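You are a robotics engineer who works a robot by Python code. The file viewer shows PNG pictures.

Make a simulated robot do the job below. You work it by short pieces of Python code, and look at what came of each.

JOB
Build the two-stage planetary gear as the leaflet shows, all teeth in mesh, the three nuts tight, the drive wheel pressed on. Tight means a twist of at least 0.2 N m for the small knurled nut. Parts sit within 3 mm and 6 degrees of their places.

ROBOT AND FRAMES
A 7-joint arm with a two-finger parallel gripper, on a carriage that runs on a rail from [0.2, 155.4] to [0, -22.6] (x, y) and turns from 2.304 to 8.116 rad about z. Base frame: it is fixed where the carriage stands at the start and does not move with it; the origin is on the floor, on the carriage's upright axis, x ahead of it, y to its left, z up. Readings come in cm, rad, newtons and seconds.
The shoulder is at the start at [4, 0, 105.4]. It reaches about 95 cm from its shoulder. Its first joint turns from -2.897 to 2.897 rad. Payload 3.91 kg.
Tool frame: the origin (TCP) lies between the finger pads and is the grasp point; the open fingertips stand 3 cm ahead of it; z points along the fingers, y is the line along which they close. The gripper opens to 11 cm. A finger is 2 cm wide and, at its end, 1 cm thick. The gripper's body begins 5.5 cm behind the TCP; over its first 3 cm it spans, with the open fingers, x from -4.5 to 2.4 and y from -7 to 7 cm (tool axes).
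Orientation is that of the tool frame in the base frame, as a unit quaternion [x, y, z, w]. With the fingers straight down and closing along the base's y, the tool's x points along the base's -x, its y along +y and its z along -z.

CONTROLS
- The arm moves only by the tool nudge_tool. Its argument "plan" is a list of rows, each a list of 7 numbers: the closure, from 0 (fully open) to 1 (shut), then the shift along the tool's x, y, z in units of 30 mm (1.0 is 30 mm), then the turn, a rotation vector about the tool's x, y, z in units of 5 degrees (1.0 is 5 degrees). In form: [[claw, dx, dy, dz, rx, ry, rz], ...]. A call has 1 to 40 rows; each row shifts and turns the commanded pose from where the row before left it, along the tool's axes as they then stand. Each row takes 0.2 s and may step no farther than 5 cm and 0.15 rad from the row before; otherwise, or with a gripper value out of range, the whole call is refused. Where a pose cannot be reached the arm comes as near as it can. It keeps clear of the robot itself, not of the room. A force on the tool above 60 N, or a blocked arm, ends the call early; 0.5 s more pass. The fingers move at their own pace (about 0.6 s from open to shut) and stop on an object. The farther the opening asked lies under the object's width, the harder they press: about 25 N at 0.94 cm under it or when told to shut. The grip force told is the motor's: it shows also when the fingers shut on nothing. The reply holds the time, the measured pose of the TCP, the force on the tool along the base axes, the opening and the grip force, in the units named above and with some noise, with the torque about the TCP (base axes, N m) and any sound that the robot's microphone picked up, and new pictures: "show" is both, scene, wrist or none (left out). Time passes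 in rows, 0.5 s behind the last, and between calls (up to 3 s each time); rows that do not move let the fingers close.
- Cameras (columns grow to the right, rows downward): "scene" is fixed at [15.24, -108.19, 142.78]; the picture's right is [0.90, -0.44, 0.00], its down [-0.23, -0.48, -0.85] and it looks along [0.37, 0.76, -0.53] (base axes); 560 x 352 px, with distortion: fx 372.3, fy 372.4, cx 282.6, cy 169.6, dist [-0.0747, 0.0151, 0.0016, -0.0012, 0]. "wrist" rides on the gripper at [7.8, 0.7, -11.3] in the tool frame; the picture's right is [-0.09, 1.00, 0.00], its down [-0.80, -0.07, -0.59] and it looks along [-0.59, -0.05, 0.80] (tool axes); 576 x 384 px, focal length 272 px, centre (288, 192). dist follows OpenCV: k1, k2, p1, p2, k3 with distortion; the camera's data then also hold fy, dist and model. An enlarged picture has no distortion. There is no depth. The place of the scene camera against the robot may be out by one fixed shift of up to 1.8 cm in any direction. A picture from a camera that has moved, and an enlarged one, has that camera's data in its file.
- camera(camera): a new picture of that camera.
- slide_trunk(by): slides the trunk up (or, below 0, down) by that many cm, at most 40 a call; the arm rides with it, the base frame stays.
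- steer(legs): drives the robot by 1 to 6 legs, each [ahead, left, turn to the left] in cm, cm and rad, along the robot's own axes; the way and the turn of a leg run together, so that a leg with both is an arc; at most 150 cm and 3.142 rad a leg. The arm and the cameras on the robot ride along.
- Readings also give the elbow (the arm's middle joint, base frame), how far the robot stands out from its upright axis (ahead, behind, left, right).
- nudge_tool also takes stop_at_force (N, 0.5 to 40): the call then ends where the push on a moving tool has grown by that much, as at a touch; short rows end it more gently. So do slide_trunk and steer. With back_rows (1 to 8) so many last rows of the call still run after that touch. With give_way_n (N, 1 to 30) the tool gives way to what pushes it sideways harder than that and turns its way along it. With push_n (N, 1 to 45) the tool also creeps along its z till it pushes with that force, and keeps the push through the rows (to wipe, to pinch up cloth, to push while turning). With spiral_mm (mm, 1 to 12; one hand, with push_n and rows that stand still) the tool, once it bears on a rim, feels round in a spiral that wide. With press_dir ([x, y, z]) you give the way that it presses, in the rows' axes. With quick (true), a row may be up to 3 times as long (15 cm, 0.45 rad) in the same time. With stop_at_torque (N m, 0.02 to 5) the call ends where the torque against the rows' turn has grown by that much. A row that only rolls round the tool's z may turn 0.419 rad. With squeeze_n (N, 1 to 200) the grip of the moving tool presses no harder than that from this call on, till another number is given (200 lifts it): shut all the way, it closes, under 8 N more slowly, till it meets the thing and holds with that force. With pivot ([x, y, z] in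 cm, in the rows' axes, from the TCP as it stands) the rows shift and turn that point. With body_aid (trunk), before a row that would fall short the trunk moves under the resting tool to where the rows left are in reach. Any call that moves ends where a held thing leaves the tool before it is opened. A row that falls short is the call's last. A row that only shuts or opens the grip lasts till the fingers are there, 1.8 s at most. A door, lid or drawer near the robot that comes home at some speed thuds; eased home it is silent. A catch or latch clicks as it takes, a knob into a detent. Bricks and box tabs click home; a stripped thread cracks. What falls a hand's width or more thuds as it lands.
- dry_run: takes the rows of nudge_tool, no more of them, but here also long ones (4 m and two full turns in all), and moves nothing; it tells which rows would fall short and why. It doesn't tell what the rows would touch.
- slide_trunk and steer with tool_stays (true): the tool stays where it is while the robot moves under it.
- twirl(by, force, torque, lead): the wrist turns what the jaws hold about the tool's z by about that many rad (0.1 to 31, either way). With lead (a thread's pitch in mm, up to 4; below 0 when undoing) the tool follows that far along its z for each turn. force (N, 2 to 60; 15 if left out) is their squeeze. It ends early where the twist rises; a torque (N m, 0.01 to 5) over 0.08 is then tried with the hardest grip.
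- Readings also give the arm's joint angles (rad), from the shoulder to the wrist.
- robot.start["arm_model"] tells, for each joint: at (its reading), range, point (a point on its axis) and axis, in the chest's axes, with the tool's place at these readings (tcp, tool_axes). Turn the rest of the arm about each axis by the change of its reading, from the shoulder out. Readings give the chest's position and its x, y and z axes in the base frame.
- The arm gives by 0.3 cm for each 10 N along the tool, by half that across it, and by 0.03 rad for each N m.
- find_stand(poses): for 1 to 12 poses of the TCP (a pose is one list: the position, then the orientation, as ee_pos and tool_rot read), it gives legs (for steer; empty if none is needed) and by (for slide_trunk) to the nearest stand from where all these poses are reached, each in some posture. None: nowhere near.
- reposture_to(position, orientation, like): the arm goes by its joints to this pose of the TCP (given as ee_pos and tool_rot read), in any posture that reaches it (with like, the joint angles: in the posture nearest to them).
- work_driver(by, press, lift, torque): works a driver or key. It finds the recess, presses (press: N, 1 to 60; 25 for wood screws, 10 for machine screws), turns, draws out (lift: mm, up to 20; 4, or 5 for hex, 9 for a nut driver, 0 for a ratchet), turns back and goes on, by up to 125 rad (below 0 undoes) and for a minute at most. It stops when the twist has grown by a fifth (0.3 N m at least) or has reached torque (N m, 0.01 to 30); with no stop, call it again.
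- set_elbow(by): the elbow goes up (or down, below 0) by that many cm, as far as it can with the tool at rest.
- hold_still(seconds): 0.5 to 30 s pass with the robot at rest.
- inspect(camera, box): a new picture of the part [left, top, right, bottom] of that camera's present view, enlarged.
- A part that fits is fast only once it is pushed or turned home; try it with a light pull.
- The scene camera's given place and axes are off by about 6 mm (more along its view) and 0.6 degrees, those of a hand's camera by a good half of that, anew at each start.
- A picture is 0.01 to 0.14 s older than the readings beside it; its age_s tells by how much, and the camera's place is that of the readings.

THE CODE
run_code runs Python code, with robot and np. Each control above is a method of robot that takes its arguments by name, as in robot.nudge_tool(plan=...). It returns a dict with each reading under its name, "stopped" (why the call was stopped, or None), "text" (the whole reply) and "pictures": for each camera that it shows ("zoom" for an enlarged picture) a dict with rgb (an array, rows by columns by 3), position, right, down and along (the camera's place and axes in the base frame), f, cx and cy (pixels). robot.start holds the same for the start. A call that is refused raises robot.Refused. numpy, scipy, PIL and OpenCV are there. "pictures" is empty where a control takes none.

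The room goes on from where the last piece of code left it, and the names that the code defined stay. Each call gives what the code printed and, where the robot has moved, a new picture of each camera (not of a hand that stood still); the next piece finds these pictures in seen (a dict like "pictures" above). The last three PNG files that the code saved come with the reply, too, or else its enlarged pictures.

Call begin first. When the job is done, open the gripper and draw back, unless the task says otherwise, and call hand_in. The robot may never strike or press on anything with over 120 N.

Request:
begin()

```text
The code runs in /workdir/runs/start0.
t: 0.0
ee_pos: [12.85, -41.68, 114.27]
tool_rot: [-0.001, 1.0, 0.0, 0.0]
ft_force: [-0.2, -0.3, -0.8]
moment: [0.06, 0.02, 0.02]
finger_gap: 11.0
gripper_force: 0.0
joint angles: [1.396, 0.093, 0.038, 1.81, -0.003, 1.239, -1.356]
elbow: [5.13, -7.28, 142.99]
trunk travel left (down, up): [-49.9, 9.1]
robot x, y, heading: [0.03, 0.13, 0.002]
stands out: [20.9, 20.9, 176.4, 48.6]
chest position: [-0.09, -0.01, 105.4]
chest axes: [[1.0, 0.0, 0.0], [0.0, 1.0, 0.0], [0.0, 0.0, 1.0]]
at 0 s; pictures: scene, wrist
```

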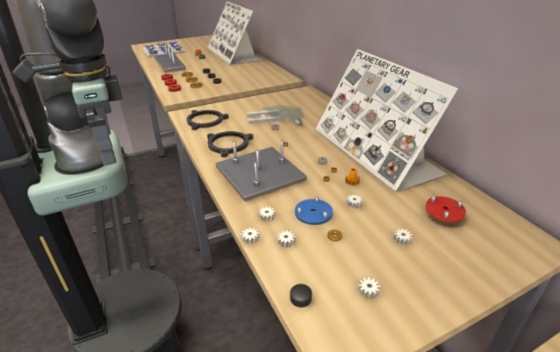

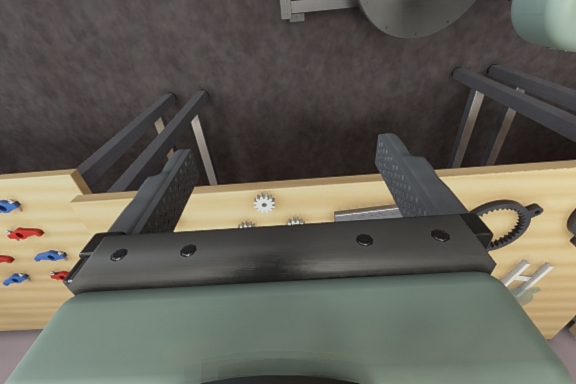

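```python
import numpy as np, cv2, json
from PIL import Image
s=robot.start
print({k:(v if k!='pictures' else None) for k,v in s.items()})
for k,p in s['pictures'].items():
    print(k,{a:b for a,b in p.items() if a!='rgb'})
r=robot.inspect(camera='scene',box=[310,40,470,200])
p=r['pictures']['zoom']; print(p['rgb'].shape,{a:b for a,b in p.items() if a!='rgb'})
Image.fromarray(p['rgb']).save('leaf.png')
r=robot.inspect(camera='scene',box=[170,90,350,210])
Image.fromarray(r['pictures']['zoom']['rgb']).save('a.png')
r=robot.inspect(camera='scene',box=[230,150,480,320])
Image.fromarray(r['pictures']['zoom']['rgb']).save('b.png')
```

```text
{'stopped': None, 'text': 't: 0.0\nee_pos: [12.85, -41.68, 114.27]\ntool_rot: [-0.001, 1.0, 0.0, 0.0]\nft_force: [-0.2, -0.3, -0.8]\nmoment: [0.06, 0.02, 0.02]\nfinger_gap: 11.0\ngripper_force: 0.0\njoint angles: [1.396, 0.093, 0.038, 1.81, -0.003, 1.239, -1.356]\nelbow: [5.13, -7.28, 142.99]\ntrunk travel left (down, up): [-49.9, 9.1]\nrobot x, y, heading: [0.03, 0.13, 0.002]\nstands out: [20.9, 20.9, 176.4, 48.6]\nchest position: [-0.09, -0.01, 105.4]\nchest axes: [[1.0, 0.0, 0.0], [0.0, 1.0, 0.0], [0.0, 0.0, 1.0]]', 't': 0.0, 'ee_pos': [12.85, -41.68, 114.27], 'tool_rot': [-0.001, 1.0, 0.0, 0.0], 'ft_force': [-0.2, -0.3, -0.8], 'moment': [0.06, 0.02, 0.02], 'finger_gap': 11.0, 'gripper_force': 0.0, 'joint angles': [1.396, 0.093, 0.038, 1.81, -0.003, 1.239, -1.356], 'elbow': [5.13, -7.28, 142.99], 'trunk travel left (down, up)': [-49.9, 9.1], 'robot x, y, heading': [0.03, 0.13, 0.002], 'stands out': [20.9, 20.9, 176.4, 48.6], 'chest position': [-0.09, -0.01, 105.4], 'chest axes': [[1.0, 0.0, 0.0], [0.0, 1.0, 0.0], [0.0, 0.0, 1.0]], 'pictures': None, 'arm_model': {'at': [1.39626, 0.0932, 0.03822, 1.80991, -0.00384, 1.23883, -1.35699],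 'range': [[-2.86234, 2.86234], [-1.46608, 2.05949], [-2.56563, 2.56563], [0.03491, 2.56563], [-2.86234, 2.86234], [-2.00713, 2.00713], [-3.00197, 3.00197]], 'point': [[4.0, 0.0, -16.0], [4.0, 0.0, 0.0], [4.18, -1.04, 11.35], [5.41, -7.16, 37.48], [7.97, -19.01, 37.3], [12.88, -41.62, 29.32], [12.88, -41.62, 22.32]], 'axis': [[0.0, 0.0, -1.0], [0.9848, 0.1736, 0.0], [0.0161, -0.0916, 0.9957], [0.9775, 0.211, 0.0036], [0.2006, -0.9238, -0.3261], [0.9772, 0.2122, -0.0001], [-0.0001, 0.0001, -1.0]], 'slides': [False, False, False, False, False, False, False], 'tcp': [12.88, -41.62, 8.82], 'tool_axes': [[-1.0, 0.0, 0.0001], [0.0, 1.0, 0.0001], [-0.0001, 0.0001, -1.0]]}}
scene {'position': array([  15.24, -108.19,  142.78]), 'right': array([ 0.8979, -0.4401,  0.    ]), 'down': array([-0.2331, -0.4755, -0.8483]), 'along': array([ 0.3733,  0.7617, -0.5296]), 'f': 372.3, 'cx': 282.6, 'cy': 169.6, 'fy': 372.4, 'dist': array([-0.0747,  0.0151,  0.0016, -0.0012,  0.    ]), 'model': 'radial', 'age_s': 0.082}
wrist {'position': array([  5.12, -40.93, 125.63]), 'right': array([0.0877, 0.9961, 0.0015]), 'down': array([ 0.801 , -0.0714,  0.5943]), 'along': array([ 0.5921, -0.0509, -0.8043]), 'f': 271.9, 'cx': 288.0, 'cy': 192.0, 'age_s': 0.107}
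(350, 560, 3) {'position': array([  15.24, -108.19,  142.78]), 'right': array([ 0.8979, -0.4401,  0.    ]), 'down': array([-0.2331, -0.4755, -0.8483]), 'along': array([ 0.3733,  0.7617, -0.5296]), 'f': 791.3, 'cx': 45.2, 'cy': 284.3, 'age_s': 0.082}
at 0 s; pictures: leaf.png, a.png, b.png
```

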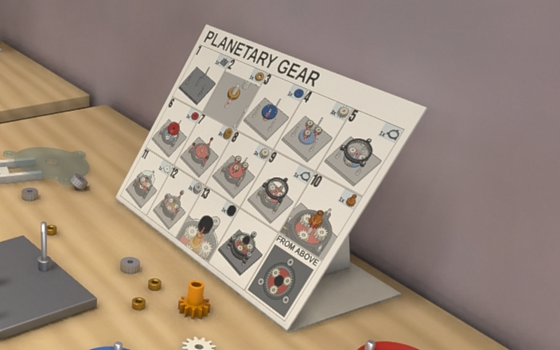

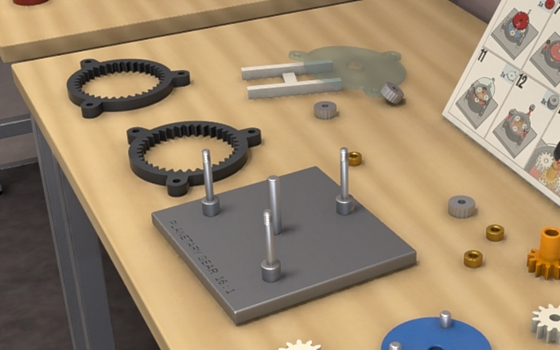

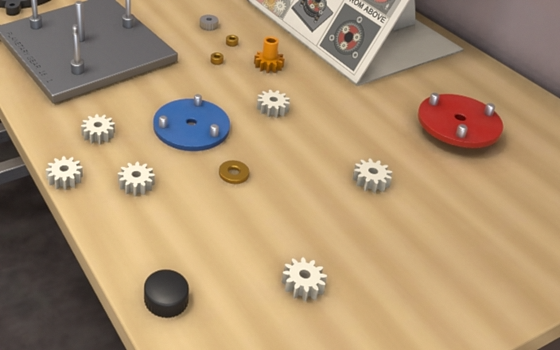

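```python
def zoom(cam,box,name=None,scale=2):
    r=robot.inspect(camera=cam,box=[int(round(b)) for b in box])
    p=r['pictures']['zoom']
    if name:
        im=Image.fromarray(p['rgb'])
        if scale!=1: im=im.resize((int(im.width*scale),int(im.height*scale)),Image.LANCZOS)
        im.save(name)
    return p
zoom('scene',[335,55,428,113],'l1.png')
zoom('scene',[315,90,408,148],'l2.png')
zoom('scene',[345,120,438,178],'l3.png')
```

```text
at 0 s; pictures: l1.png, l2.png, l3.png
```

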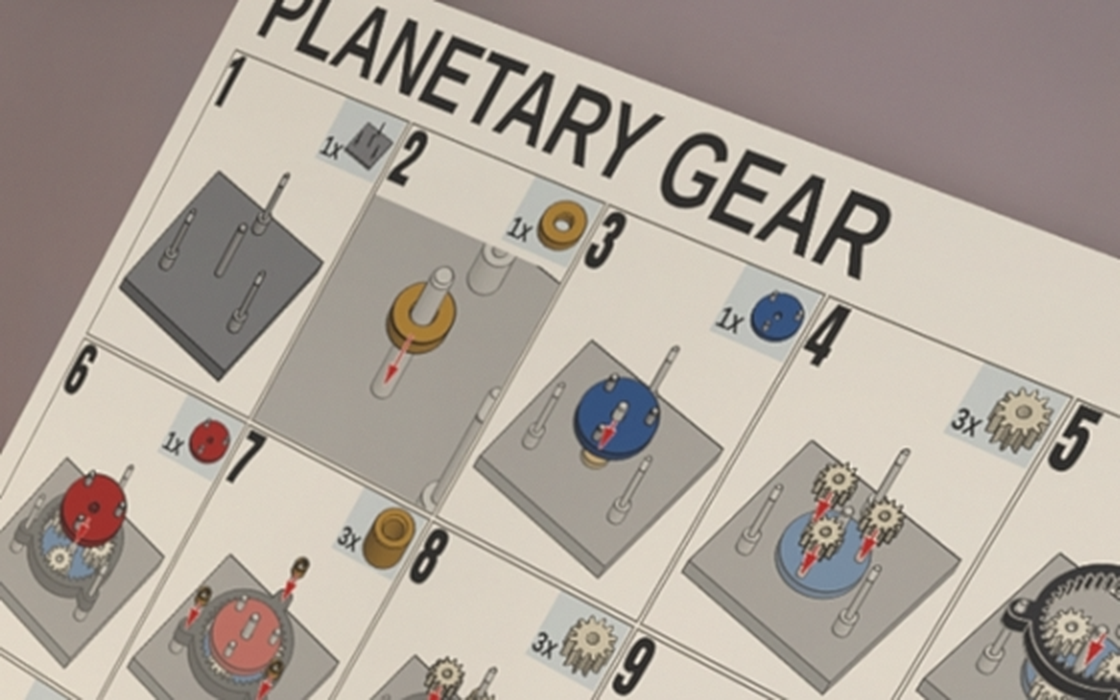

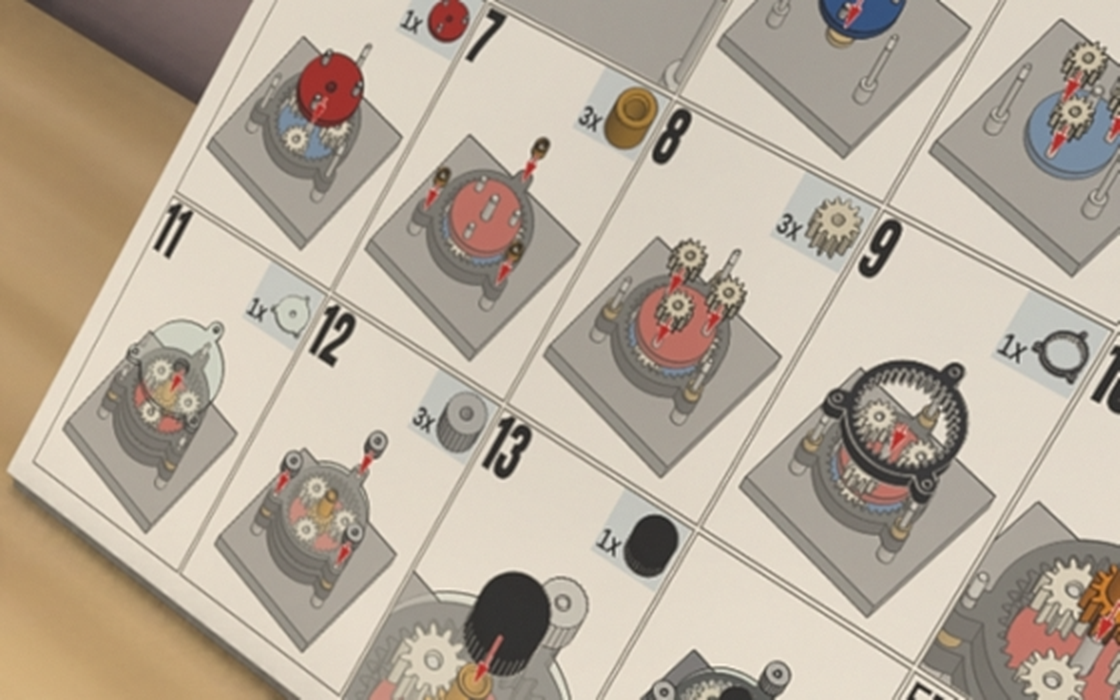

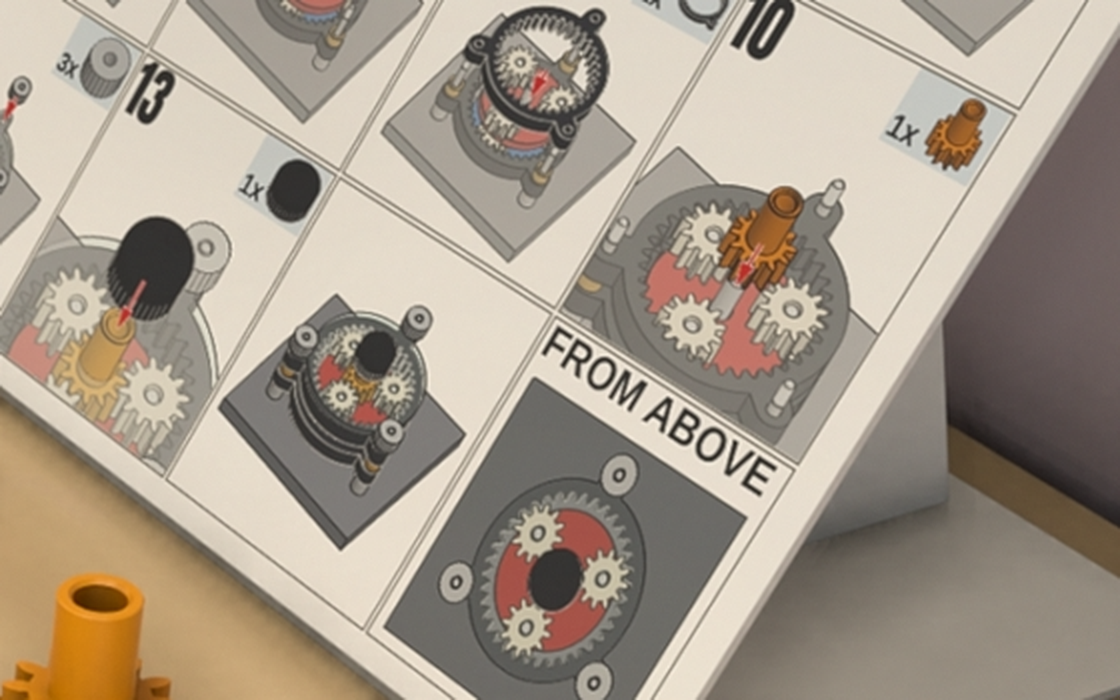

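```python
zoom('scene',[230,90,323,148],'l1.png')
zoom('scene',[290,145,383,203],'l2.png')
zoom('scene',[215,135,315,203],'l3.png')
```

```text
at 0 s; pictures: l1.png, l2.png, l3.png
```

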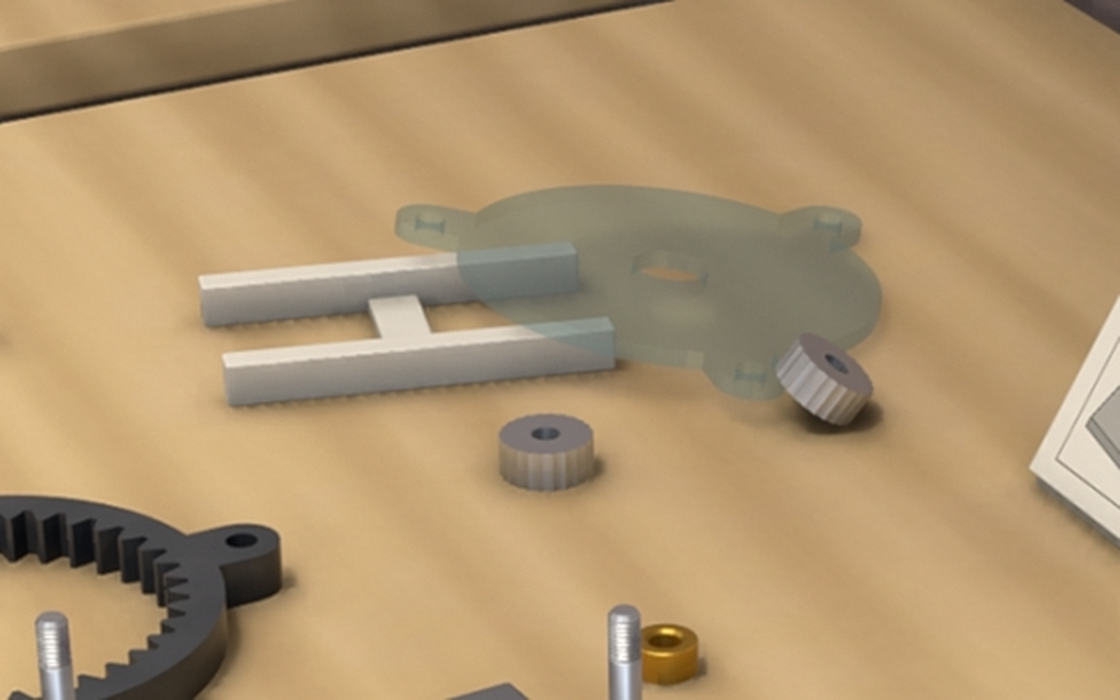

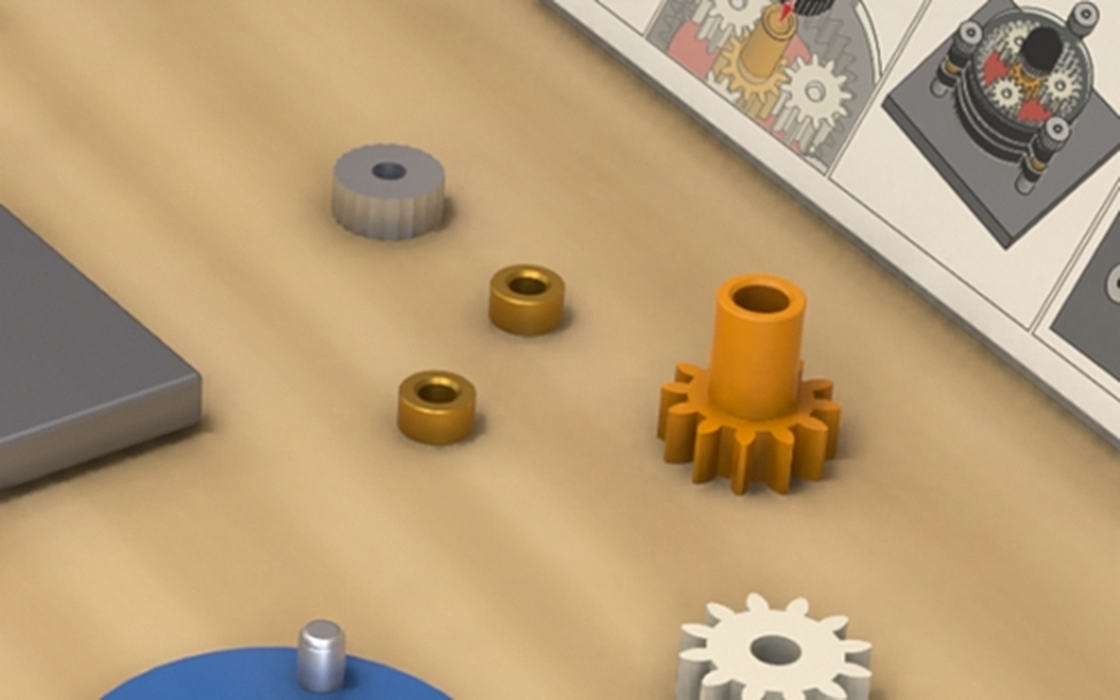

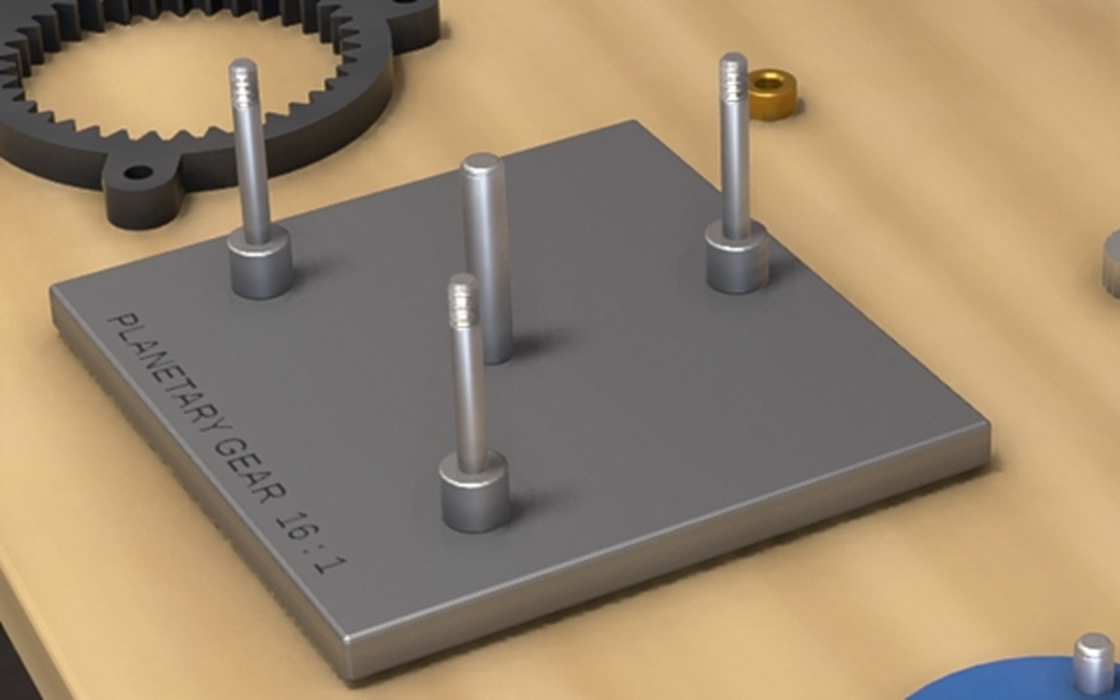

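```python
zoom('scene',[380,70,473,128],'l1.png')
zoom('scene',[385,185,478,250],'l2.png')
zoom('scene',[175,100,268,160],'l3.png')
```

```text
at 0 s; pictures: l1.png, l2.png, l3.png
```

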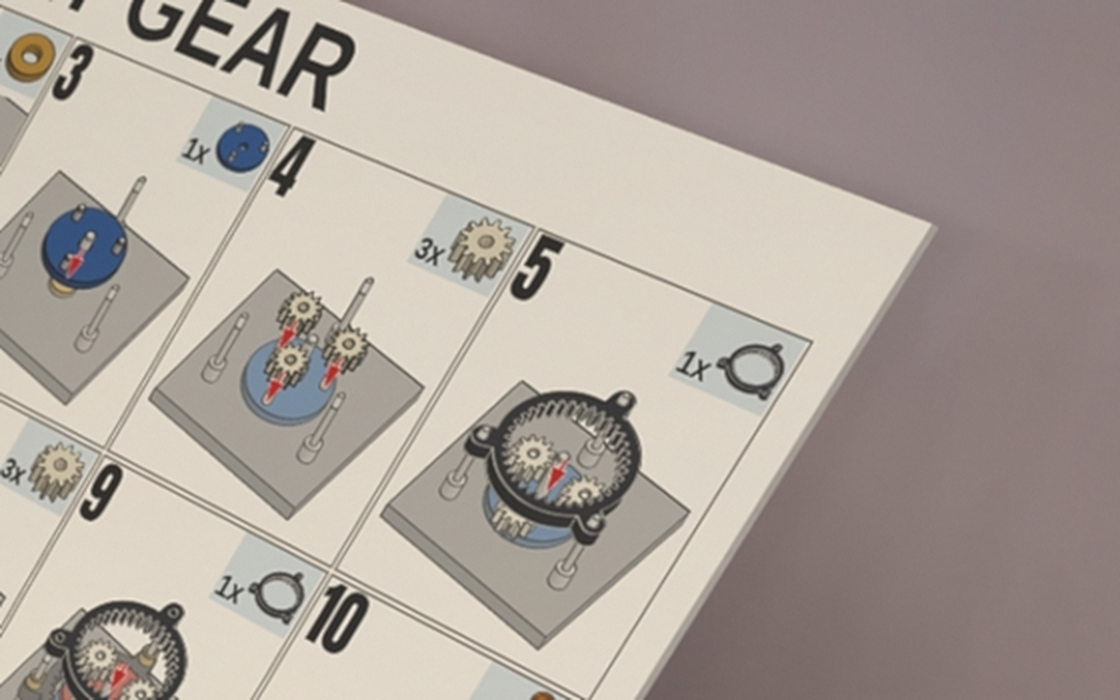

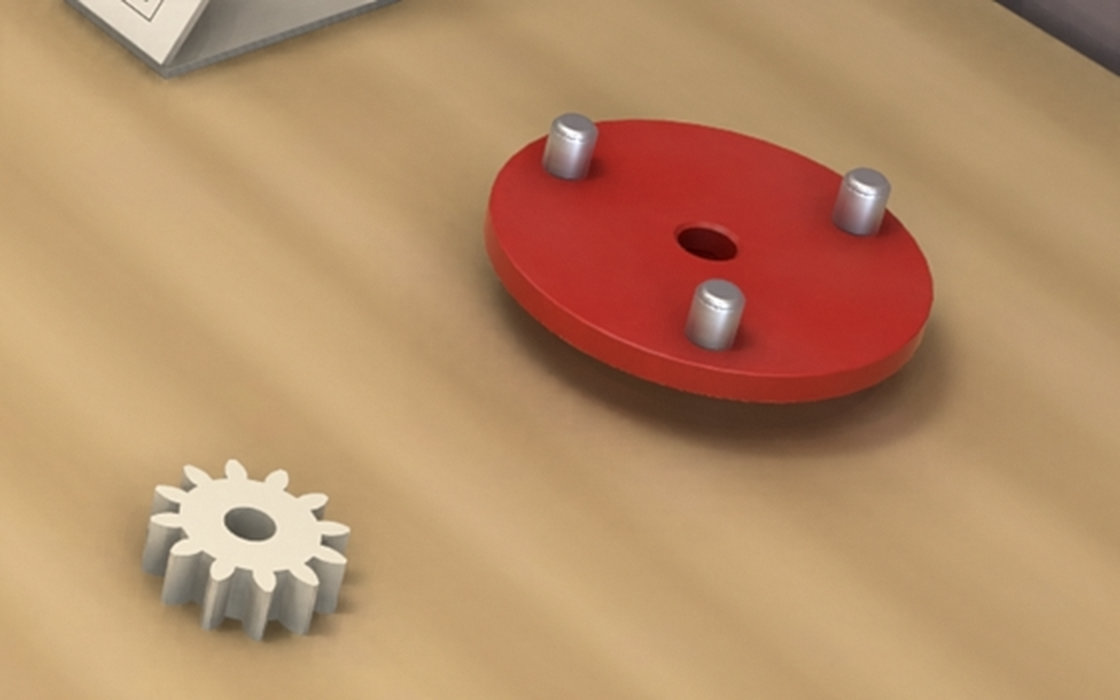

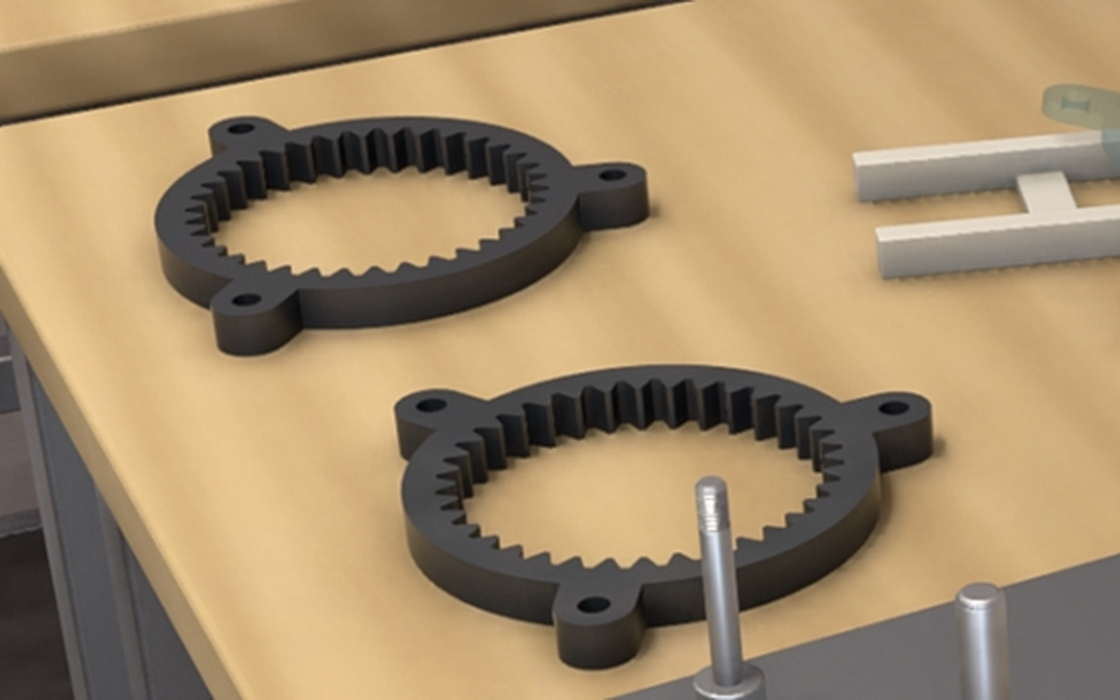

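```python
from scipy.spatial.transform import Rotation as Rot
np.set_printoptions(precision=3,suppress=True,linewidth=160)
def ray(p,u,v):
    if 'dist' in p and p.get('dist') is not None:
        K=np.array([[p['f'],0,p['cx']],[0,p.get('fy',p['f']),p['cy']],[0,0,1]])
        xy=cv2.undistortPoints(np.array([[[u,v]]],float),K,np.array(p['dist'],float))[0,0]
    else:
        xy=np.array([(u-p['cx'])/p['f'],(v-p['cy'])/p['f']])
    d=xy[0]*np.array(p['right'])+xy[1]*np.array(p['down'])+np.array(p['along'])
    return np.array(p['position'],float),d/np.linalg.norm(d)
def hit(p,u,v,z):
    o,d=ray(p,u,v); return o+d*(z-o[2])/d[2]
def proj(p,X):
    X=np.atleast_2d(np.array(X,float))-np.array(p['position'])
    c=np.stack([X@np.array(p['right']),X@np.array(p['down']),X@np.array(p['along'])],1)
    if 'dist' in p and p.get('dist') is not None:
        K=np.array([[p['f'],0,p['cx']],[0,p.get('fy',p['f']),p['cy']],[0,0,1]])
        return cv2.projectPoints(c,np.zeros(3),np.zeros(3),K,np.array(p['dist'],float))[0][:,0]
    return np.stack([c[:,0]/c[:,2]*p['f']+p['cx'],c[:,1]/c[:,2]*p['f']+p['cy']],1)
def tri(rays):
    A=np.zeros((3,3));b=np.zeros(3)
    for o,d in rays:
        M=np.eye(3)-np.outer(d,d);A+=M;b+=M@o
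    X=np.linalg.solve(A,b)
    return X,[np.linalg.norm(np.cross(X-o,d)) for o,d in rays]
S0=s['pictures']['scene'];W0=s['pictures']['wrist']
print(tri([ray(S0,250,233),ray(W0,264,203)]))
print(tri([ray(S0,267,212),ray(W0,295,224)]))
for n,(u,v) in dict(pl1=(250,233),pl2=(267,212),pl3=(286,237),pl4=(354,199),pl5=(403,234),pl6=(369,285),wheel=(301,290),washer=(334,235),blue=(314,210),red=(446,208),sun=(352,178),shaft=(257,169),ring1=(230,141),ring2=(207,118),cover=(286,113),leafL=(316,129),leafR=(398,191)).items():
    print(n,hit(S0,u,v,80))
```

```text
(array([ 36.433, -48.052,  86.267]), [np.float64(0.16510420039395904), np.float64(0.16510420039394197)])
(array([ 42.904, -42.659,  85.902]), [np.float64(0.399088130307329), np.float64(0.3990881303073289)])
pl1 [ 38.966 -41.224  80.   ]
pl2 [ 46.229 -35.409  80.   ]
pl3 [ 46.41  -46.505  80.   ]
pl4 [ 70.755 -40.927  80.   ]
pl5 [ 73.251 -58.636  80.   ]
pl6 [ 55.599 -67.955  80.   ]
wheel [ 41.91  -62.604  80.   ]
washer [ 57.464 -51.15   80.   ]
blue [ 58.038 -40.243  80.   ]
red [ 91.364 -55.819  80.   ]
sun [ 76.557 -31.69   80.   ]
shaft [ 52.313 -13.973  80.   ]
ring1 [50.961  8.174 80.   ]
ring2 [49.218 31.829 80.   ]
cover [80.641 21.982 80.   ]
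leafL [84.144  3.042 80.   ]
leafR [ 84.736 -43.449  80.   ]
at 0 s; pictures: none, as the robot has not moved
```

```python
for i in range(5):
    r=robot.camera(camera='wrist')
    p=r['pictures']['wrist']
    print([k for k in r.keys()] if i==0 else '', p['position'],p['along'],p['right'],r.get('ee_pos'),r.get('tool_rot'),r.get('t'))
for i in range(4):
    r=robot.hold_still(seconds=0.5)
    print(r['t'],r['ee_pos'],r['tool_rot'],r['ft_force'],r['moment'],r['joint angles'],r['chest position'])
print(r['text'])
for P in [(83.4,-61.2,88),(74,-40,88),(67,-64,88),(74,8,88),(46,17,88),(48,-23,88)]:
    print(P,robot.find_stand(poses=[list(P)+[0,1,0,0]])['text'])
```

```text
['stopped', 'text', 'taken', 'pictures'] [  5.12 -40.93 125.63] [ 0.592 -0.051 -0.804] [0.088 0.996 0.002] None None None
 [  5.12 -40.93 125.63] [ 0.592 -0.051 -0.804] [0.088 0.996 0.002] None None None
 [  5.12 -40.93 125.63] [ 0.592 -0.051 -0.804] [0.088 0.996 0.002] None None None
 [  5.12 -40.93 125.63] [ 0.592 -0.051 -0.804] [0.088 0.996 0.002] None None None
 [  5.12 -40.93 125.63] [ 0.592 -0.051 -0.804] [0.088 0.996 0.002] None None None
0.5 [12.85, -41.68, 114.26] [-0.001, 1.0, 0.0, 0.0] [0.2, 0.2, 0.3] [-0.02, 0.01, 0.03] [1.396, 0.093, 0.038, 1.81, -0.003, 1.239, -1.358] [-0.09, -0.01, 105.4]
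1.0 [12.85, -41.68, 114.27] [-0.001, 1.0, 0.0, 0.0] [0.4, 0.0, 0.3] [0.01, 0.03, 0.03] [1.396, 0.093, 0.038, 1.81, -0.003, 1.239, -1.356] [-0.09, -0.01, 105.4]
1.5 [12.85, -41.68, 114.27] [-0.001, 1.0, 0.0, 0.0] [-0.3, -0.1, -0.2] [-0.02, 0.03, 0.0] [1.396, 0.093, 0.038, 1.81, -0.003, 1.239, -1.356] [-0.09, -0.01, 105.4]
2.0 [12.85, -41.68, 114.27] [-0.001, 1.0, 0.0, 0.0] [-0.6, 0.3, -0.4] [0.0, -0.01, 0.0] [1.396, 0.093, 0.038, 1.81, -0.003, 1.239, -1.356] [-0.09, -0.01, 105.4]
t: 2.0
ee_pos: [12.85, -41.68, 114.27]
tool_rot: [-0.001, 1.0, 0.0, 0.0]
ft_force: [-0.6, 0.3, -0.4]
mean force: [-0.12, 0.48, 0.02]
moment: [0.0, -0.01, 0.0]
finger_gap: 11.0
gripper_force: 0.2
joint angles: [1.396, 0.093, 0.038, 1.81, -0.003, 1.239, -1.356]
elbow: [5.13, -7.28, 142.99]
trunk travel left (down, up): [-49.9, 9.1]
robot x, y, heading: [0.03, 0.13, 0.002]
stands out: [20.9, 20.9, 176.4, 48.6]
chest position: [-0.09, -0.01, 105.4]
chest axes: [[1.0, 0.0, 0.0], [0.0, 1.0, 0.0], [0.0, 0.0, 1.0]]
(83.4, -61.2, 88) legs: None
by: None
(74, -40, 88) legs: None
by: None
(67, -64, 88) legs: None
by: None
(74, 8, 88) legs: []
by: 0.0
(46, 17, 88) legs: []
by: 0.0
(48, -23, 88) legs: []
by: 0.0
at 2 s; pictures: scene, wrist
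```

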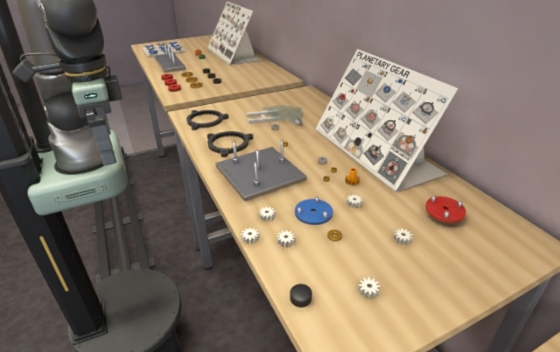

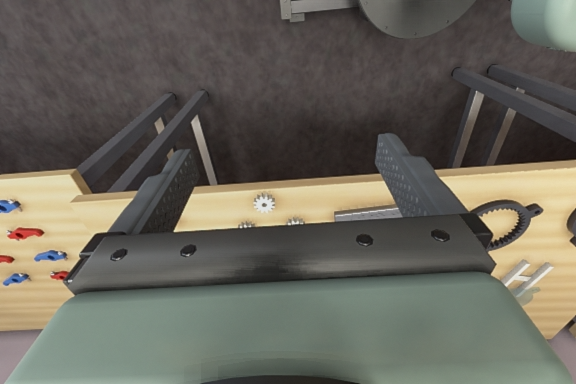

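```python
AM=s['arm_model']
def FK(q,full=False):
    T=np.eye(4);pts=[]
    for i in range(7):
        a=np.array(AM['axis'][i]);a=a/np.linalg.norm(a);p=np.array(AM['point'][i])
        pts.append(T[:3,:3]@p+T[:3,3])
        R=Rot.from_rotvec(a*(q[i]-AM['at'][i])).as_matrix()
        M=np.eye(4);M[:3,:3]=R;M[:3,3]=p-R@p
        T=T@M
    p=T[:3,:3]@np.array(AM['tcp'])+T[:3,3];R=T[:3,:3]@np.array(AM['tool_axes']).T
    return (p,R,pts) if full else (p,R)
print(FK([0,0,0,0,0,0,0],True))
RD=np.array([[-1,0,0],[0,1,0],[0,0,-1.]])
def Rz(a): return Rot.from_rotvec([0,0,np.radians(a)]).as_matrix()
def Rdown(yaw): return Rz(yaw)@RD
class St: pass
G=St(); G.claw=0.0; G.last=r; G.log=[]
def upd(r):
    if 'ee_pos' in r:
        G.last=r; G.p=np.array(r['ee_pos'],float); G.R=Rot.from_quat(r['tool_rot']).as_matrix()
    return r
upd(r); G.cp=G.p.copy(); G.cR=G.R.copy()
def yawof(R): 
    return np.degrees(np.arctan2(-R[1,0],-R[0,0]))
def st(r=None,tag=''):
    r=r or G.last
    R=Rot.from_quat(r['tool_rot']).as_matrix()
    print(tag,'t',r['t'],'p',r['ee_pos'],'yaw %.2f'%yawof(R),'z',R[:,2],'F',r.get('mean force',r['ft_force']),'M',r['moment'],'gap',r['finger_gap'],r['gripper_force'],'stop:',r['stopped'], [ (k,r[k]) for k in r if k not in ('stopped','text','t','ee_pos','tool_rot','ft_force','mean force','moment','finger_gap','gripper_force','joint angles','elbow','trunk travel left (down, up)','robot x, y, heading','stands out','chest position','chest axes','pictures')])
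def rows_to(p0,R0,p1,R1,claw,v=3.0,w=0.1,nmin=1,ease=True):
    d=np.array(p1)-p0; rv=Rot.from_matrix(R0.T@R1).as_rotvec()
    n=max(nmin,int(np.ceil(max(np.linalg.norm(d)/v,np.linalg.norm(rv)/w))))
    if ease and n>=2:
        n=n+2
        wts=np.ones(n);wts[0]=wts[-1]=0.35
        if n>=5: wts[1]=wts[-2]=0.7
    else: wts=np.ones(n)
    wts=wts/wts.sum()
    rows=[];R=R0.copy()
    for k in wts:
        rows.append([claw]+list(R.T@d*k/3.0)+list(np.degrees(rv*k)/5))
        R=R@Rot.from_rotvec(rv*k).as_matrix()
    return [[float(x) for x in r] for r in rows]
def nudge(rows,**kw):
    r=None
    for i in range(0,len(rows),40):
        r=upd(robot.nudge_tool(plan=rows[i:i+40],**kw))
        if r['stopped']: break
    return r
def goto(p,R=None,claw=None,v=3.0,w=0.1,pr=True,**kw):
    if claw is not None: G.claw=claw
    R=G.R if R is None else R
    r=nudge(rows_to(G.p,G.R,np.array(p,float),R,G.claw,v,w),**kw)
    if pr: st(r)
    return r
print(robot.dry_run(plan=rows_to(G.p,G.R,np.array([50,-35,112.]),RD,0))['text'])
r=goto([50,-35,112],RD)
print(r['text'])
```

```text
(array([ 3.987, -0.001, 94.49 ]), array([[ 1.,  0., -0.],
       [-0.,  1., -0.],
       [ 0.,  0.,  1.]]), [array([  4.,   0., -16.]), array([4., 0., 0.]), array([ 3.995, -0.003, 11.399]), array([ 7.779,  0.001, 37.996]), array([ 3.995,  0.002, 49.515]), array([ 3.992,  0.001, 73.99 ]), array([ 3.99 ,  0.001, 80.99 ])])
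every row is in reach
 t 5.4 p [50.05, -34.94, 111.86] yaw 0.11 z [-0.002 -0.    -1.   ] F [0.4, -0.7, 0.5] M [0.03, 0.02, -0.04] gap 11.0 0.0 stop: None [("joints allow a turn about the tool's z of", [3.84, -2.967])]
t: 5.4
ee_pos: [50.05, -34.94, 111.86]
tool_rot: [-0.001, 1.0, 0.0, -0.001]
ft_force: [0.4, -0.7, 0.5]
moment: [0.03, 0.02, -0.04]
finger_gap: 11.0
gripper_force: 0.0
joint angles: [0.819, 0.522, 0.264, 1.283, -0.134, 1.356, -0.559]
elbow: [19.76, -15.41, 136.51]
joints allow a turn about the tool's z of: [3.84, -2.967]
trunk travel left (down, up): [-49.9, 9.1]
robot x, y, heading: [0.02, 0.13, 0.002]
stands out: [55.4, 20.9, 176.4, 43.6]
chest position: [-0.09, -0.0, 105.37]
chest axes: [[1.0, 0.0, 0.0], [0.0, 1.0, 0.0], [0.0, 0.0, 1.0]]
at 5 s; pictures: scene, wrist
```

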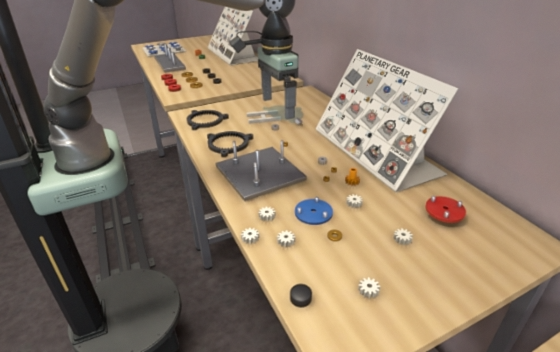

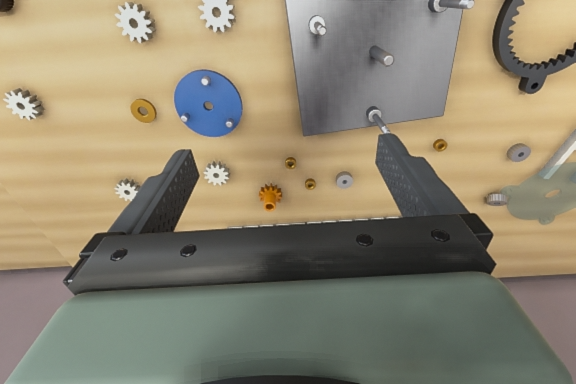

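```python
from scipy.ndimage import map_coordinates, gaussian_filter, gaussian_filter1d
from scipy.optimize import least_squares
import copy,time
G.he=np.zeros(6)   # hand-eye correction in camera axes: t(cm), rotvec
G.fs=1.0
def corr(p,he=None,fs=None):
    he=G.he if he is None else he; fs=G.fs if fs is None else fs
    raw=p.get('raw',p)
    C=np.stack([raw['right'],raw['down'],raw['along']],1).astype(float)
    U,_,Vt=np.linalg.svd(C);C=U@Vt
    C2=C@Rot.from_rotvec(he[3:]).as_matrix()
    q=dict(raw);q['raw']=raw
    q['position']=np.array(raw['position'])+C@he[:3];q['right'],q['down'],q['along']=C2.T
    q['f']=raw['f']*fs
    return q
def wcam():
    G.W=corr(robot.camera(camera='wrist')['pictures']['wrist']);return G.W
def wzoom(P,rad,W=None):
    W=W or G.W
    uv=proj(W,P)[0]; d=(np.array(P)-W['position'])@W['along']
    h=max(32,rad/d*W['f']); h=min(h,192); w=h*1.5
    u=np.clip(uv[0],w,576-w);v=np.clip(uv[1],h,384-h)
    return corr(robot.inspect(camera='wrist',box=[int(round(u-w)),int(round(v-h)),int(round(u+w)),int(round(v+h))])['pictures']['zoom'])
def samp(p,X,img=None):
    uv=proj(p,X.reshape(-1,3))+G.pxoff
    img=p['rgb'] if img is None else img
    if img.ndim==2: return map_coordinates(img.astype(float),[uv[:,1],uv[:,0]],order=1,cval=np.nan).reshape(X.shape[:-1])
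    return np.stack([map_coordinates(img[...,c].astype(float),[uv[:,1],uv[:,0]],order=1,cval=np.nan) for c in range(3)],-1).reshape(X.shape[:-1]+(3,))
G.pxoff=-0.5
def ortho(p,c,half,n=600):
    xs=c[0]+np.linspace(-half,half,n);ys=c[1]+np.linspace(half,-half,n)
    X=np.stack(list(np.meshgrid(xs,ys))+[np.full((n,n),c[2])],-1)
    return np.nan_to_num(samp(p,X)).astype(np.uint8)
def save(name,ims,scale=1):
    if not isinstance(ims,list): ims=[ims]
    ims=[i['rgb'] if isinstance(i,dict) else i for i in ims]
    h=max(i.shape[0] for i in ims)
    im=np.concatenate([np.pad(i,((0,h-i.shape[0]),(0,4),(0,0))) for i in ims],1)
    if scale!=1: im=cv2.resize(im,None,fx=scale,fy=scale,interpolation=cv2.INTER_CUBIC)
    Image.fromarray(im).save(name)
def grid(name,ims,cols,scale=1):
    ims=[i['rgb'] if isinstance(i,dict) else i for i in ims]
    h=max(i.shape[0] for i in ims);w=max(i.shape[1] for i in ims)
    ims=[np.pad(i,((0,h+3-i.shape[0]),(0,w+3-i.shape[1]),(0,0))) for i in ims]
    while len(ims)%cols: ims.append(np.zeros_like(ims[0]))
    im=np.concatenate([np.concatenate(ims[i:i+cols],1) for i in range(0,len(ims),cols)],0)
    if scale!=1: im=cv2.resize(im,None,fx=scale,fy=scale,interpolation=cv2.INTER_CUBIC if scale>1 else cv2.INTER_AREA)
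    Image.fromarray(im).save(name)
W=wcam()
t0=time.time()
pb=hit(W,208,105,85.6);print(pb)
z1=wzoom(pb,5.5);print(time.time()-t0,z1['rgb'].shape,z1['f'],z1['cx'],z1['cy'])
pp=hit(W,216,173,86.2);z2=wzoom(pp,2.5);print(pp,z2['f'],z2['cx'],z2['cy'])
pc=hit(W,376,51,86);z3=wzoom(pc,10);print(pc)
grid('a.png',[z1,z2,z3,ortho(z1,pb,5.5,384)],2)
```

```text
[ 53.854 -46.325  85.6  ]
0.3724195957183838 (384, 576, 3) 1327.1 678.5 616.7
[ 64.577 -47.752  86.2  ] 1631.2 720.0 306.0
[ 49.045 -23.807  86.   ]
at 5 s; pictures: a.png
```

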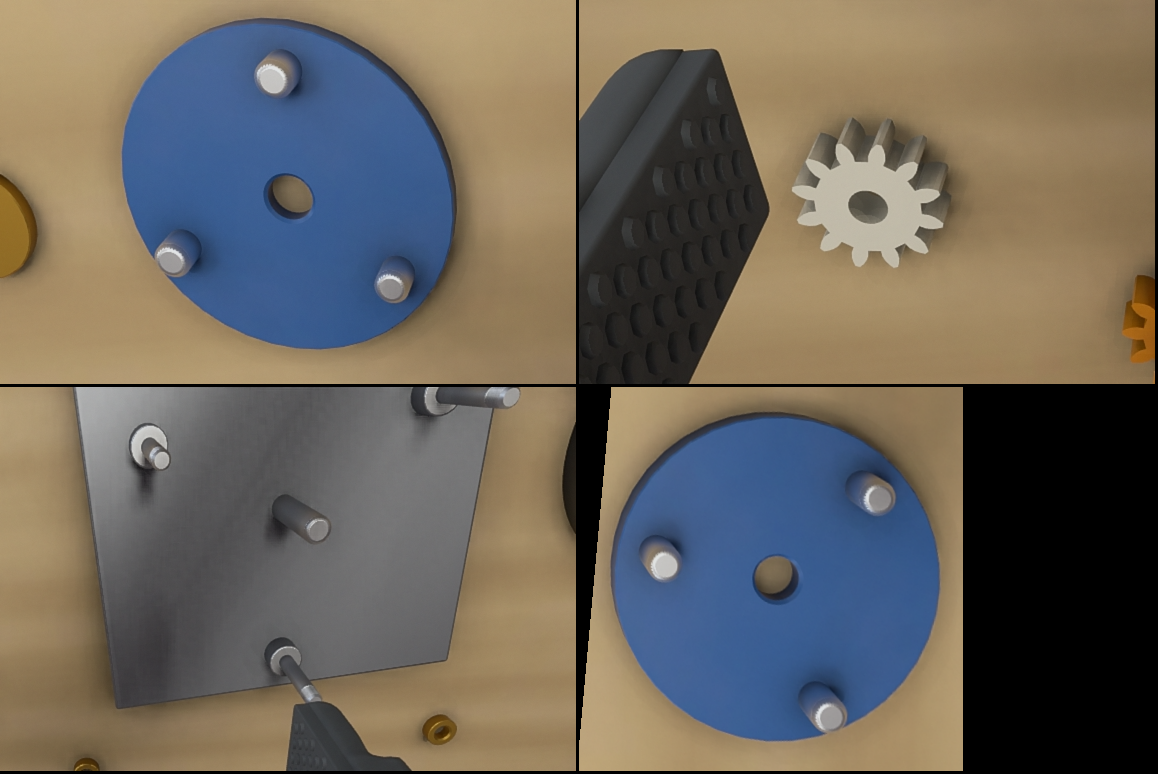

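```python
def fitcirc(p,c,r,pol=0,span=0.15,n=90,chan=None,angs=None,it=3,sig=0.012,fixr=False,minrel=0.3):
    c=np.array(c,float).copy()
    img=p['rgb'].astype(float)
    img=img.mean(2) if chan is None else chan(img)
    th=np.linspace(0,2*np.pi,n,endpoint=False) if angs is None else np.radians(np.array(angs,float))
    for k in range(it):
        sp=span if k==0 else min(span,0.08)
        dr=np.arange(-sp-0.04,sp+0.04,0.004)
        rr=r+dr
        X=np.stack([c[0]+np.outer(np.cos(th),rr),c[1]+np.outer(np.sin(th),rr),np.full((len(th),len(rr)),c[2])],-1)
        I=samp(p,X,img); ok=~np.isnan(I).any(1); I=np.nan_to_num(I)
        g=gaussian_filter1d(I,sig/0.004,axis=1,order=1,mode='nearest')
        g=np.abs(g) if pol==0 else g*pol
        g[:,np.abs(dr)>sp]=0
        j=g.argmax(1);m=g.max(1)
        if ok.sum()<8: return None
        ok&=m>minrel*np.percentile(m[ok],75)
        if ok.sum()<8: return None
        P=X[np.arange(len(th)),j][ok,:2]
        if fixr:
            f=lambda v:np.linalg.norm(P-v[:2],axis=1)-r
            v=least_squares(f,c[:2],loss='cauchy',f_scale=0.01).x
        else:
            f=lambda v:np.linalg.norm(P-v[:2],axis=1)-v[2]
            v=least_squares(f,[c[0],c[1],r],loss='soft_l1',f_scale=0.01).x
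            v=least_squares(f,v,loss='cauchy',f_scale=0.01).x; r=v[2]
        c[:2]=v[:2];res=f(v)
    return dict(c=c,r=r,inl=(np.abs(res)<0.015).sum()/len(th),P=P,med=np.median(np.abs(res)))
def findcirc(p,c,r,pol,search=0.8,chan=None,res=0.02,wid=0.06):
    half=search+r+0.2;n=int(2*half/res)|1
    o=ortho(p,c,half,n).astype(np.float32); o=o.mean(2) if chan is None else chan(o).astype(np.float32)
    px=2*half/(n-1);m=int((r+wid+0.02)/px)+1
    yy,xx=np.mgrid[-m:m+1,-m:m+1]*px;rr=np.hypot(xx,yy)
    a=((rr>r)&(rr<r+wid)).astype(np.float32);b=((rr<r)&(rr>r-wid)).astype(np.float32)
    k=a/a.sum()-b/b.sum()
    sc=cv2.filter2D(o,-1,k); sc=np.abs(sc) if pol==0 else sc*pol
    yy,xx=(np.mgrid[0:n,0:n]-n//2)*px; sc[np.hypot(xx,yy)>search]=-1e9
    i,j=np.unravel_index(sc.argmax(),sc.shape)
    return np.array([c[0]+xx[i,j],c[1]-yy[i,j],c[2]])
blue=lambda im: im[...,2]
def planet(p,c,search=1.0):
    c=findcirc(p,c,0.5,1,search,blue,wid=0.15)
    return fitcirc(p,c,0.5,1,0.15,chan=blue)
f=planet(z2,pp);print({k:v for k,v in f.items() if k!='P'})
PL={}
for n,(u,v) in dict(pl1=(250,233),pl2=(267,212),pl3=(286,237),pl4=(354,199),pl5=(403,234),pl6=(369,285)).items(): PL[n]=hit(S0,u,v,86.2)
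print(PL)
for n,(u,v) in dict(pl2=(216,12),pl3=(133,21),pl4=(216,173),pl5=(126,189),pl6=(20,104)).items(): print(n,hit(W,u,v,86.2),tri([ray(W,u,v),(S0['position'],(PL[n]-S0['position'])/np.linalg.norm(PL[n]-S0['position']))]))
```

```text
{'c': array([ 65.064, -47.844,  86.2  ]), 'r': np.float64(0.5307019727936038), 'inl': np.float64(1.0), 'med': np.float64(0.003848919123100092)}
{'pl1': array([ 36.622, -47.838,  86.2  ]), 'pl2': array([ 43.169, -42.597,  86.2  ]), 'pl3': array([ 43.332, -52.597,  86.2  ]), 'pl4': array([ 65.273, -47.57 ,  86.2  ]), 'pl5': array([ 67.522, -63.53 ,  86.2  ]), 'pl6': array([ 51.613, -71.928,  86.2  ])}
pl2 [ 43.319 -42.416  86.2  ] (array([ 43.284, -42.435,  86.053]), [np.float64(0.04229989848335428), np.float64(0.04229989848335022)])
pl3 [ 43.308 -52.192  86.2  ] (array([ 43.383, -52.341,  85.949]), [np.float64(0.0717027446373514), np.float64(0.07170274463735021)])
pl4 [ 64.577 -47.752  86.2  ] (array([ 64.819, -47.809,  86.314]), [np.float64(0.26992578643923476), np.float64(0.269925786439219)])
pl5 [ 66.318 -63.576  86.2  ] (array([ 66.795, -63.779,  86.309]), [np.float64(0.4652122589188905), np.float64(0.4652122589188981)])
pl6 [ 51.21  -71.661  86.2  ] (array([ 51.433, -71.884,  86.111]), [np.float64(0.2054765816417875), np.float64(0.20547658164178198)])
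at 5 s; pictures: none, as the robot has not moved
```

```python
PL={'pl1':np.array([36.6,-47.8,86.1]),'pl2':np.array([43.3,-42.4,86.1]),'pl3':np.array([43.4,-52.3,86.1]),'pl4':np.array([65,-47.8,86.1]),'pl5':np.array([67,-63.8,86.1]),'pl6':np.array([51.4,-71.9,86.1])}
def visible(W,P,m=14):
    u,v=proj(W,P)[0]
    if (np.array(P)-W['position'])@W['along']<3: return False
    return m<u<576-m and m<v<205 
CAL=[]
def calview():
    robot.hold_still(seconds=0.5)
    W=wcam();out={}
    for n,P in PL.items():
        if visible(W,P):
            z=wzoom(P,2.6);f=planet(z,P,0.9)
            if f and f['inl']>0.8 and abs(f['r']-0.53)<0.04:
                uv=proj(z,f['c'])[0];CAL.append((n,z,uv,len(VIEWS)));out[n]=np.round(f['c'][:2],2).tolist()+[round(f['r'],3)]
    VIEWS.append((W,G.last));print(out)
VIEWS=[]
calview()
def viewpose(T,yaw,h,fwd=0.4):
    d=Rz(yaw)@np.array([1,0,0.]);T=np.array(T,float)
    return np.array([T[0],T[1],T[2]+h])-d*(fwd*(h+11.3)-7.8)
for yaw,h,fwd in [(0,24,0.45),(0,15,0.5),(-45,18,0.4),(-90,24,0.4),(-90,15,0.5),(-135,18,0.4),(-180,24,0.45),(-180,15,0.45)]:
    p=viewpose([43,-48,86],yaw,h,fwd)
    goto(p,Rdown(yaw));calview()
```

```text
{'pl3': [43.52, -52.3, np.float64(0.532)], 'pl4': [65.09, -47.89, np.float64(0.532)], 'pl5': [67.08, -63.78, np.float64(0.531)], 'pl6': [51.48, -71.87, np.float64(0.532)]}
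 t 8.1 p [34.98, -47.99, 110.02] yaw 0.11 z [ 0.  0. -1.] F [0.5, 0.2, 0.8] M [-0.01, -0.02, 0.0] gap 11.0 0.0 stop: None [("joints allow a turn about the tool's z of", [4.538, -2.618])]
{'pl1': [36.76, -48.13, np.float64(0.531)], 'pl2': [43.3, -42.77, np.float64(0.531)], 'pl3': [43.51, -52.63, np.float64(0.532)]}
 t 10.2 p [37.46, -47.98, 101.3] yaw -0.46 z [ 0.  0. -1.] F [0.3, 0.1, 0.6] M [0.02, -0.01, 0.01] gap 11.0 0.0 stop: None [("joints allow a turn about the tool's z of", [4.538, -2.618])]
{'pl1': [36.84, -48.02, np.float64(0.531)], 'pl2': [43.36, -42.66, np.float64(0.531)], 'pl3': [43.59, -52.5, np.float64(0.532)]}
 t 12.9 p [40.3, -45.31, 103.6] yaw -45.03 z [-0.001 -0.002 -1.   ] F [-0.6, 0.4, -0.5] M [-0.01, 0.01, -0.02] gap 11.0 0.1 stop: None [("joints allow a turn about the tool's z of", [3.665, -3.491])]
{'pl1': [36.56, -48.1, np.float64(0.53)], 'pl2': [43.08, -42.74, np.float64(0.53)], 'pl3': [43.29, -52.58, np.float64(0.53)]}
 t 15.9 p [42.92, -41.5, 110.3] yaw -90.00 z [ 0.006 -0.003 -1.   ] F [-0.4, -0.6, -0.1] M [-0.03, 0.01, 0.01] gap 11.0 0.0 stop: None [("joints allow a turn about the tool's z of", [2.793, -4.363])]
{'pl1': [36.21, -47.99, np.float64(0.53)], 'pl2': [42.76, -42.6, np.float64(0.53)], 'pl3': [42.96, -52.47, np.float64(0.53)], 'pl4': [64.43, -47.99, np.float64(0.53)]}
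 t 18.0 p [43.13, -42.78, 100.82] yaw -89.76 z [-0.003  0.003 -1.   ] F [0.7, 0.6, -0.6] M [0.01, -0.01, 0.02] gap 11.0 0.0 stop: None [("joints allow a turn about the tool's z of", [2.967, -4.363])]
{'pl1': [36.34, -48.08, np.float64(0.533)], 'pl2': [42.91, -42.67, np.float64(0.533)], 'pl3': [43.11, -52.58, np.float64(0.533)], 'pl4': [64.64, -48.07, np.float64(0.532)]}
 t 20.7 p [45.78, -45.14, 103.91] yaw -135.08 z [-0.002  0.006 -1.   ] F [0.3, -0.8, 0.2] M [0.01, 0.02, -0.01] gap 11.0 0.0 stop: None [("joints allow a turn about the tool's z of", [1.745, -4.887])]
{'pl1': [36.23, -47.78, np.float64(0.529)], 'pl2': [42.78, -42.41, np.float64(0.531)], 'pl3': [42.97, -52.27, np.float64(0.53)], 'pl6': [50.91, -71.74, np.float64(0.528)]}
 t 23.5 p [51.02, -48.06, 110.13] yaw 179.89 z [-0.    -0.004 -1.   ] F [0.8, 0.3, 0.1] M [-0.02, 0.02, 0.0] gap 11.0 0.1 stop: None [("joints allow a turn about the tool's z of", [0.873, -5.585])]
{'pl1': [36.48, -47.42, np.float64(0.527)], 'pl2': [43.02, -42.05, np.float64(0.528)], 'pl3': [43.23, -51.91, np.float64(0.528)], 'pl6': [51.21, -71.33, np.float64(0.528)]}
 t 25.7 p [47.1, -47.74, 100.84] yaw -180.00 z [ 0.002 -0.002 -1.   ] F [-0.1, 0.2, 0.3] M [-0.02, 0.0, 0.01] gap 11.0 0.2 stop: None [("joints allow a turn about the tool's z of", [1.047, -5.76])]
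{'pl1': [36.28, -47.48, np.float64(0.53)], 'pl2': [42.83, -42.11, np.float64(0.53)], 'pl3': [43.03, -51.98, np.float64(0.53)]}
at 26 s; pictures: scene, wrist, 094_zoom.png, 095_zoom.png, 096_zoom.png
```

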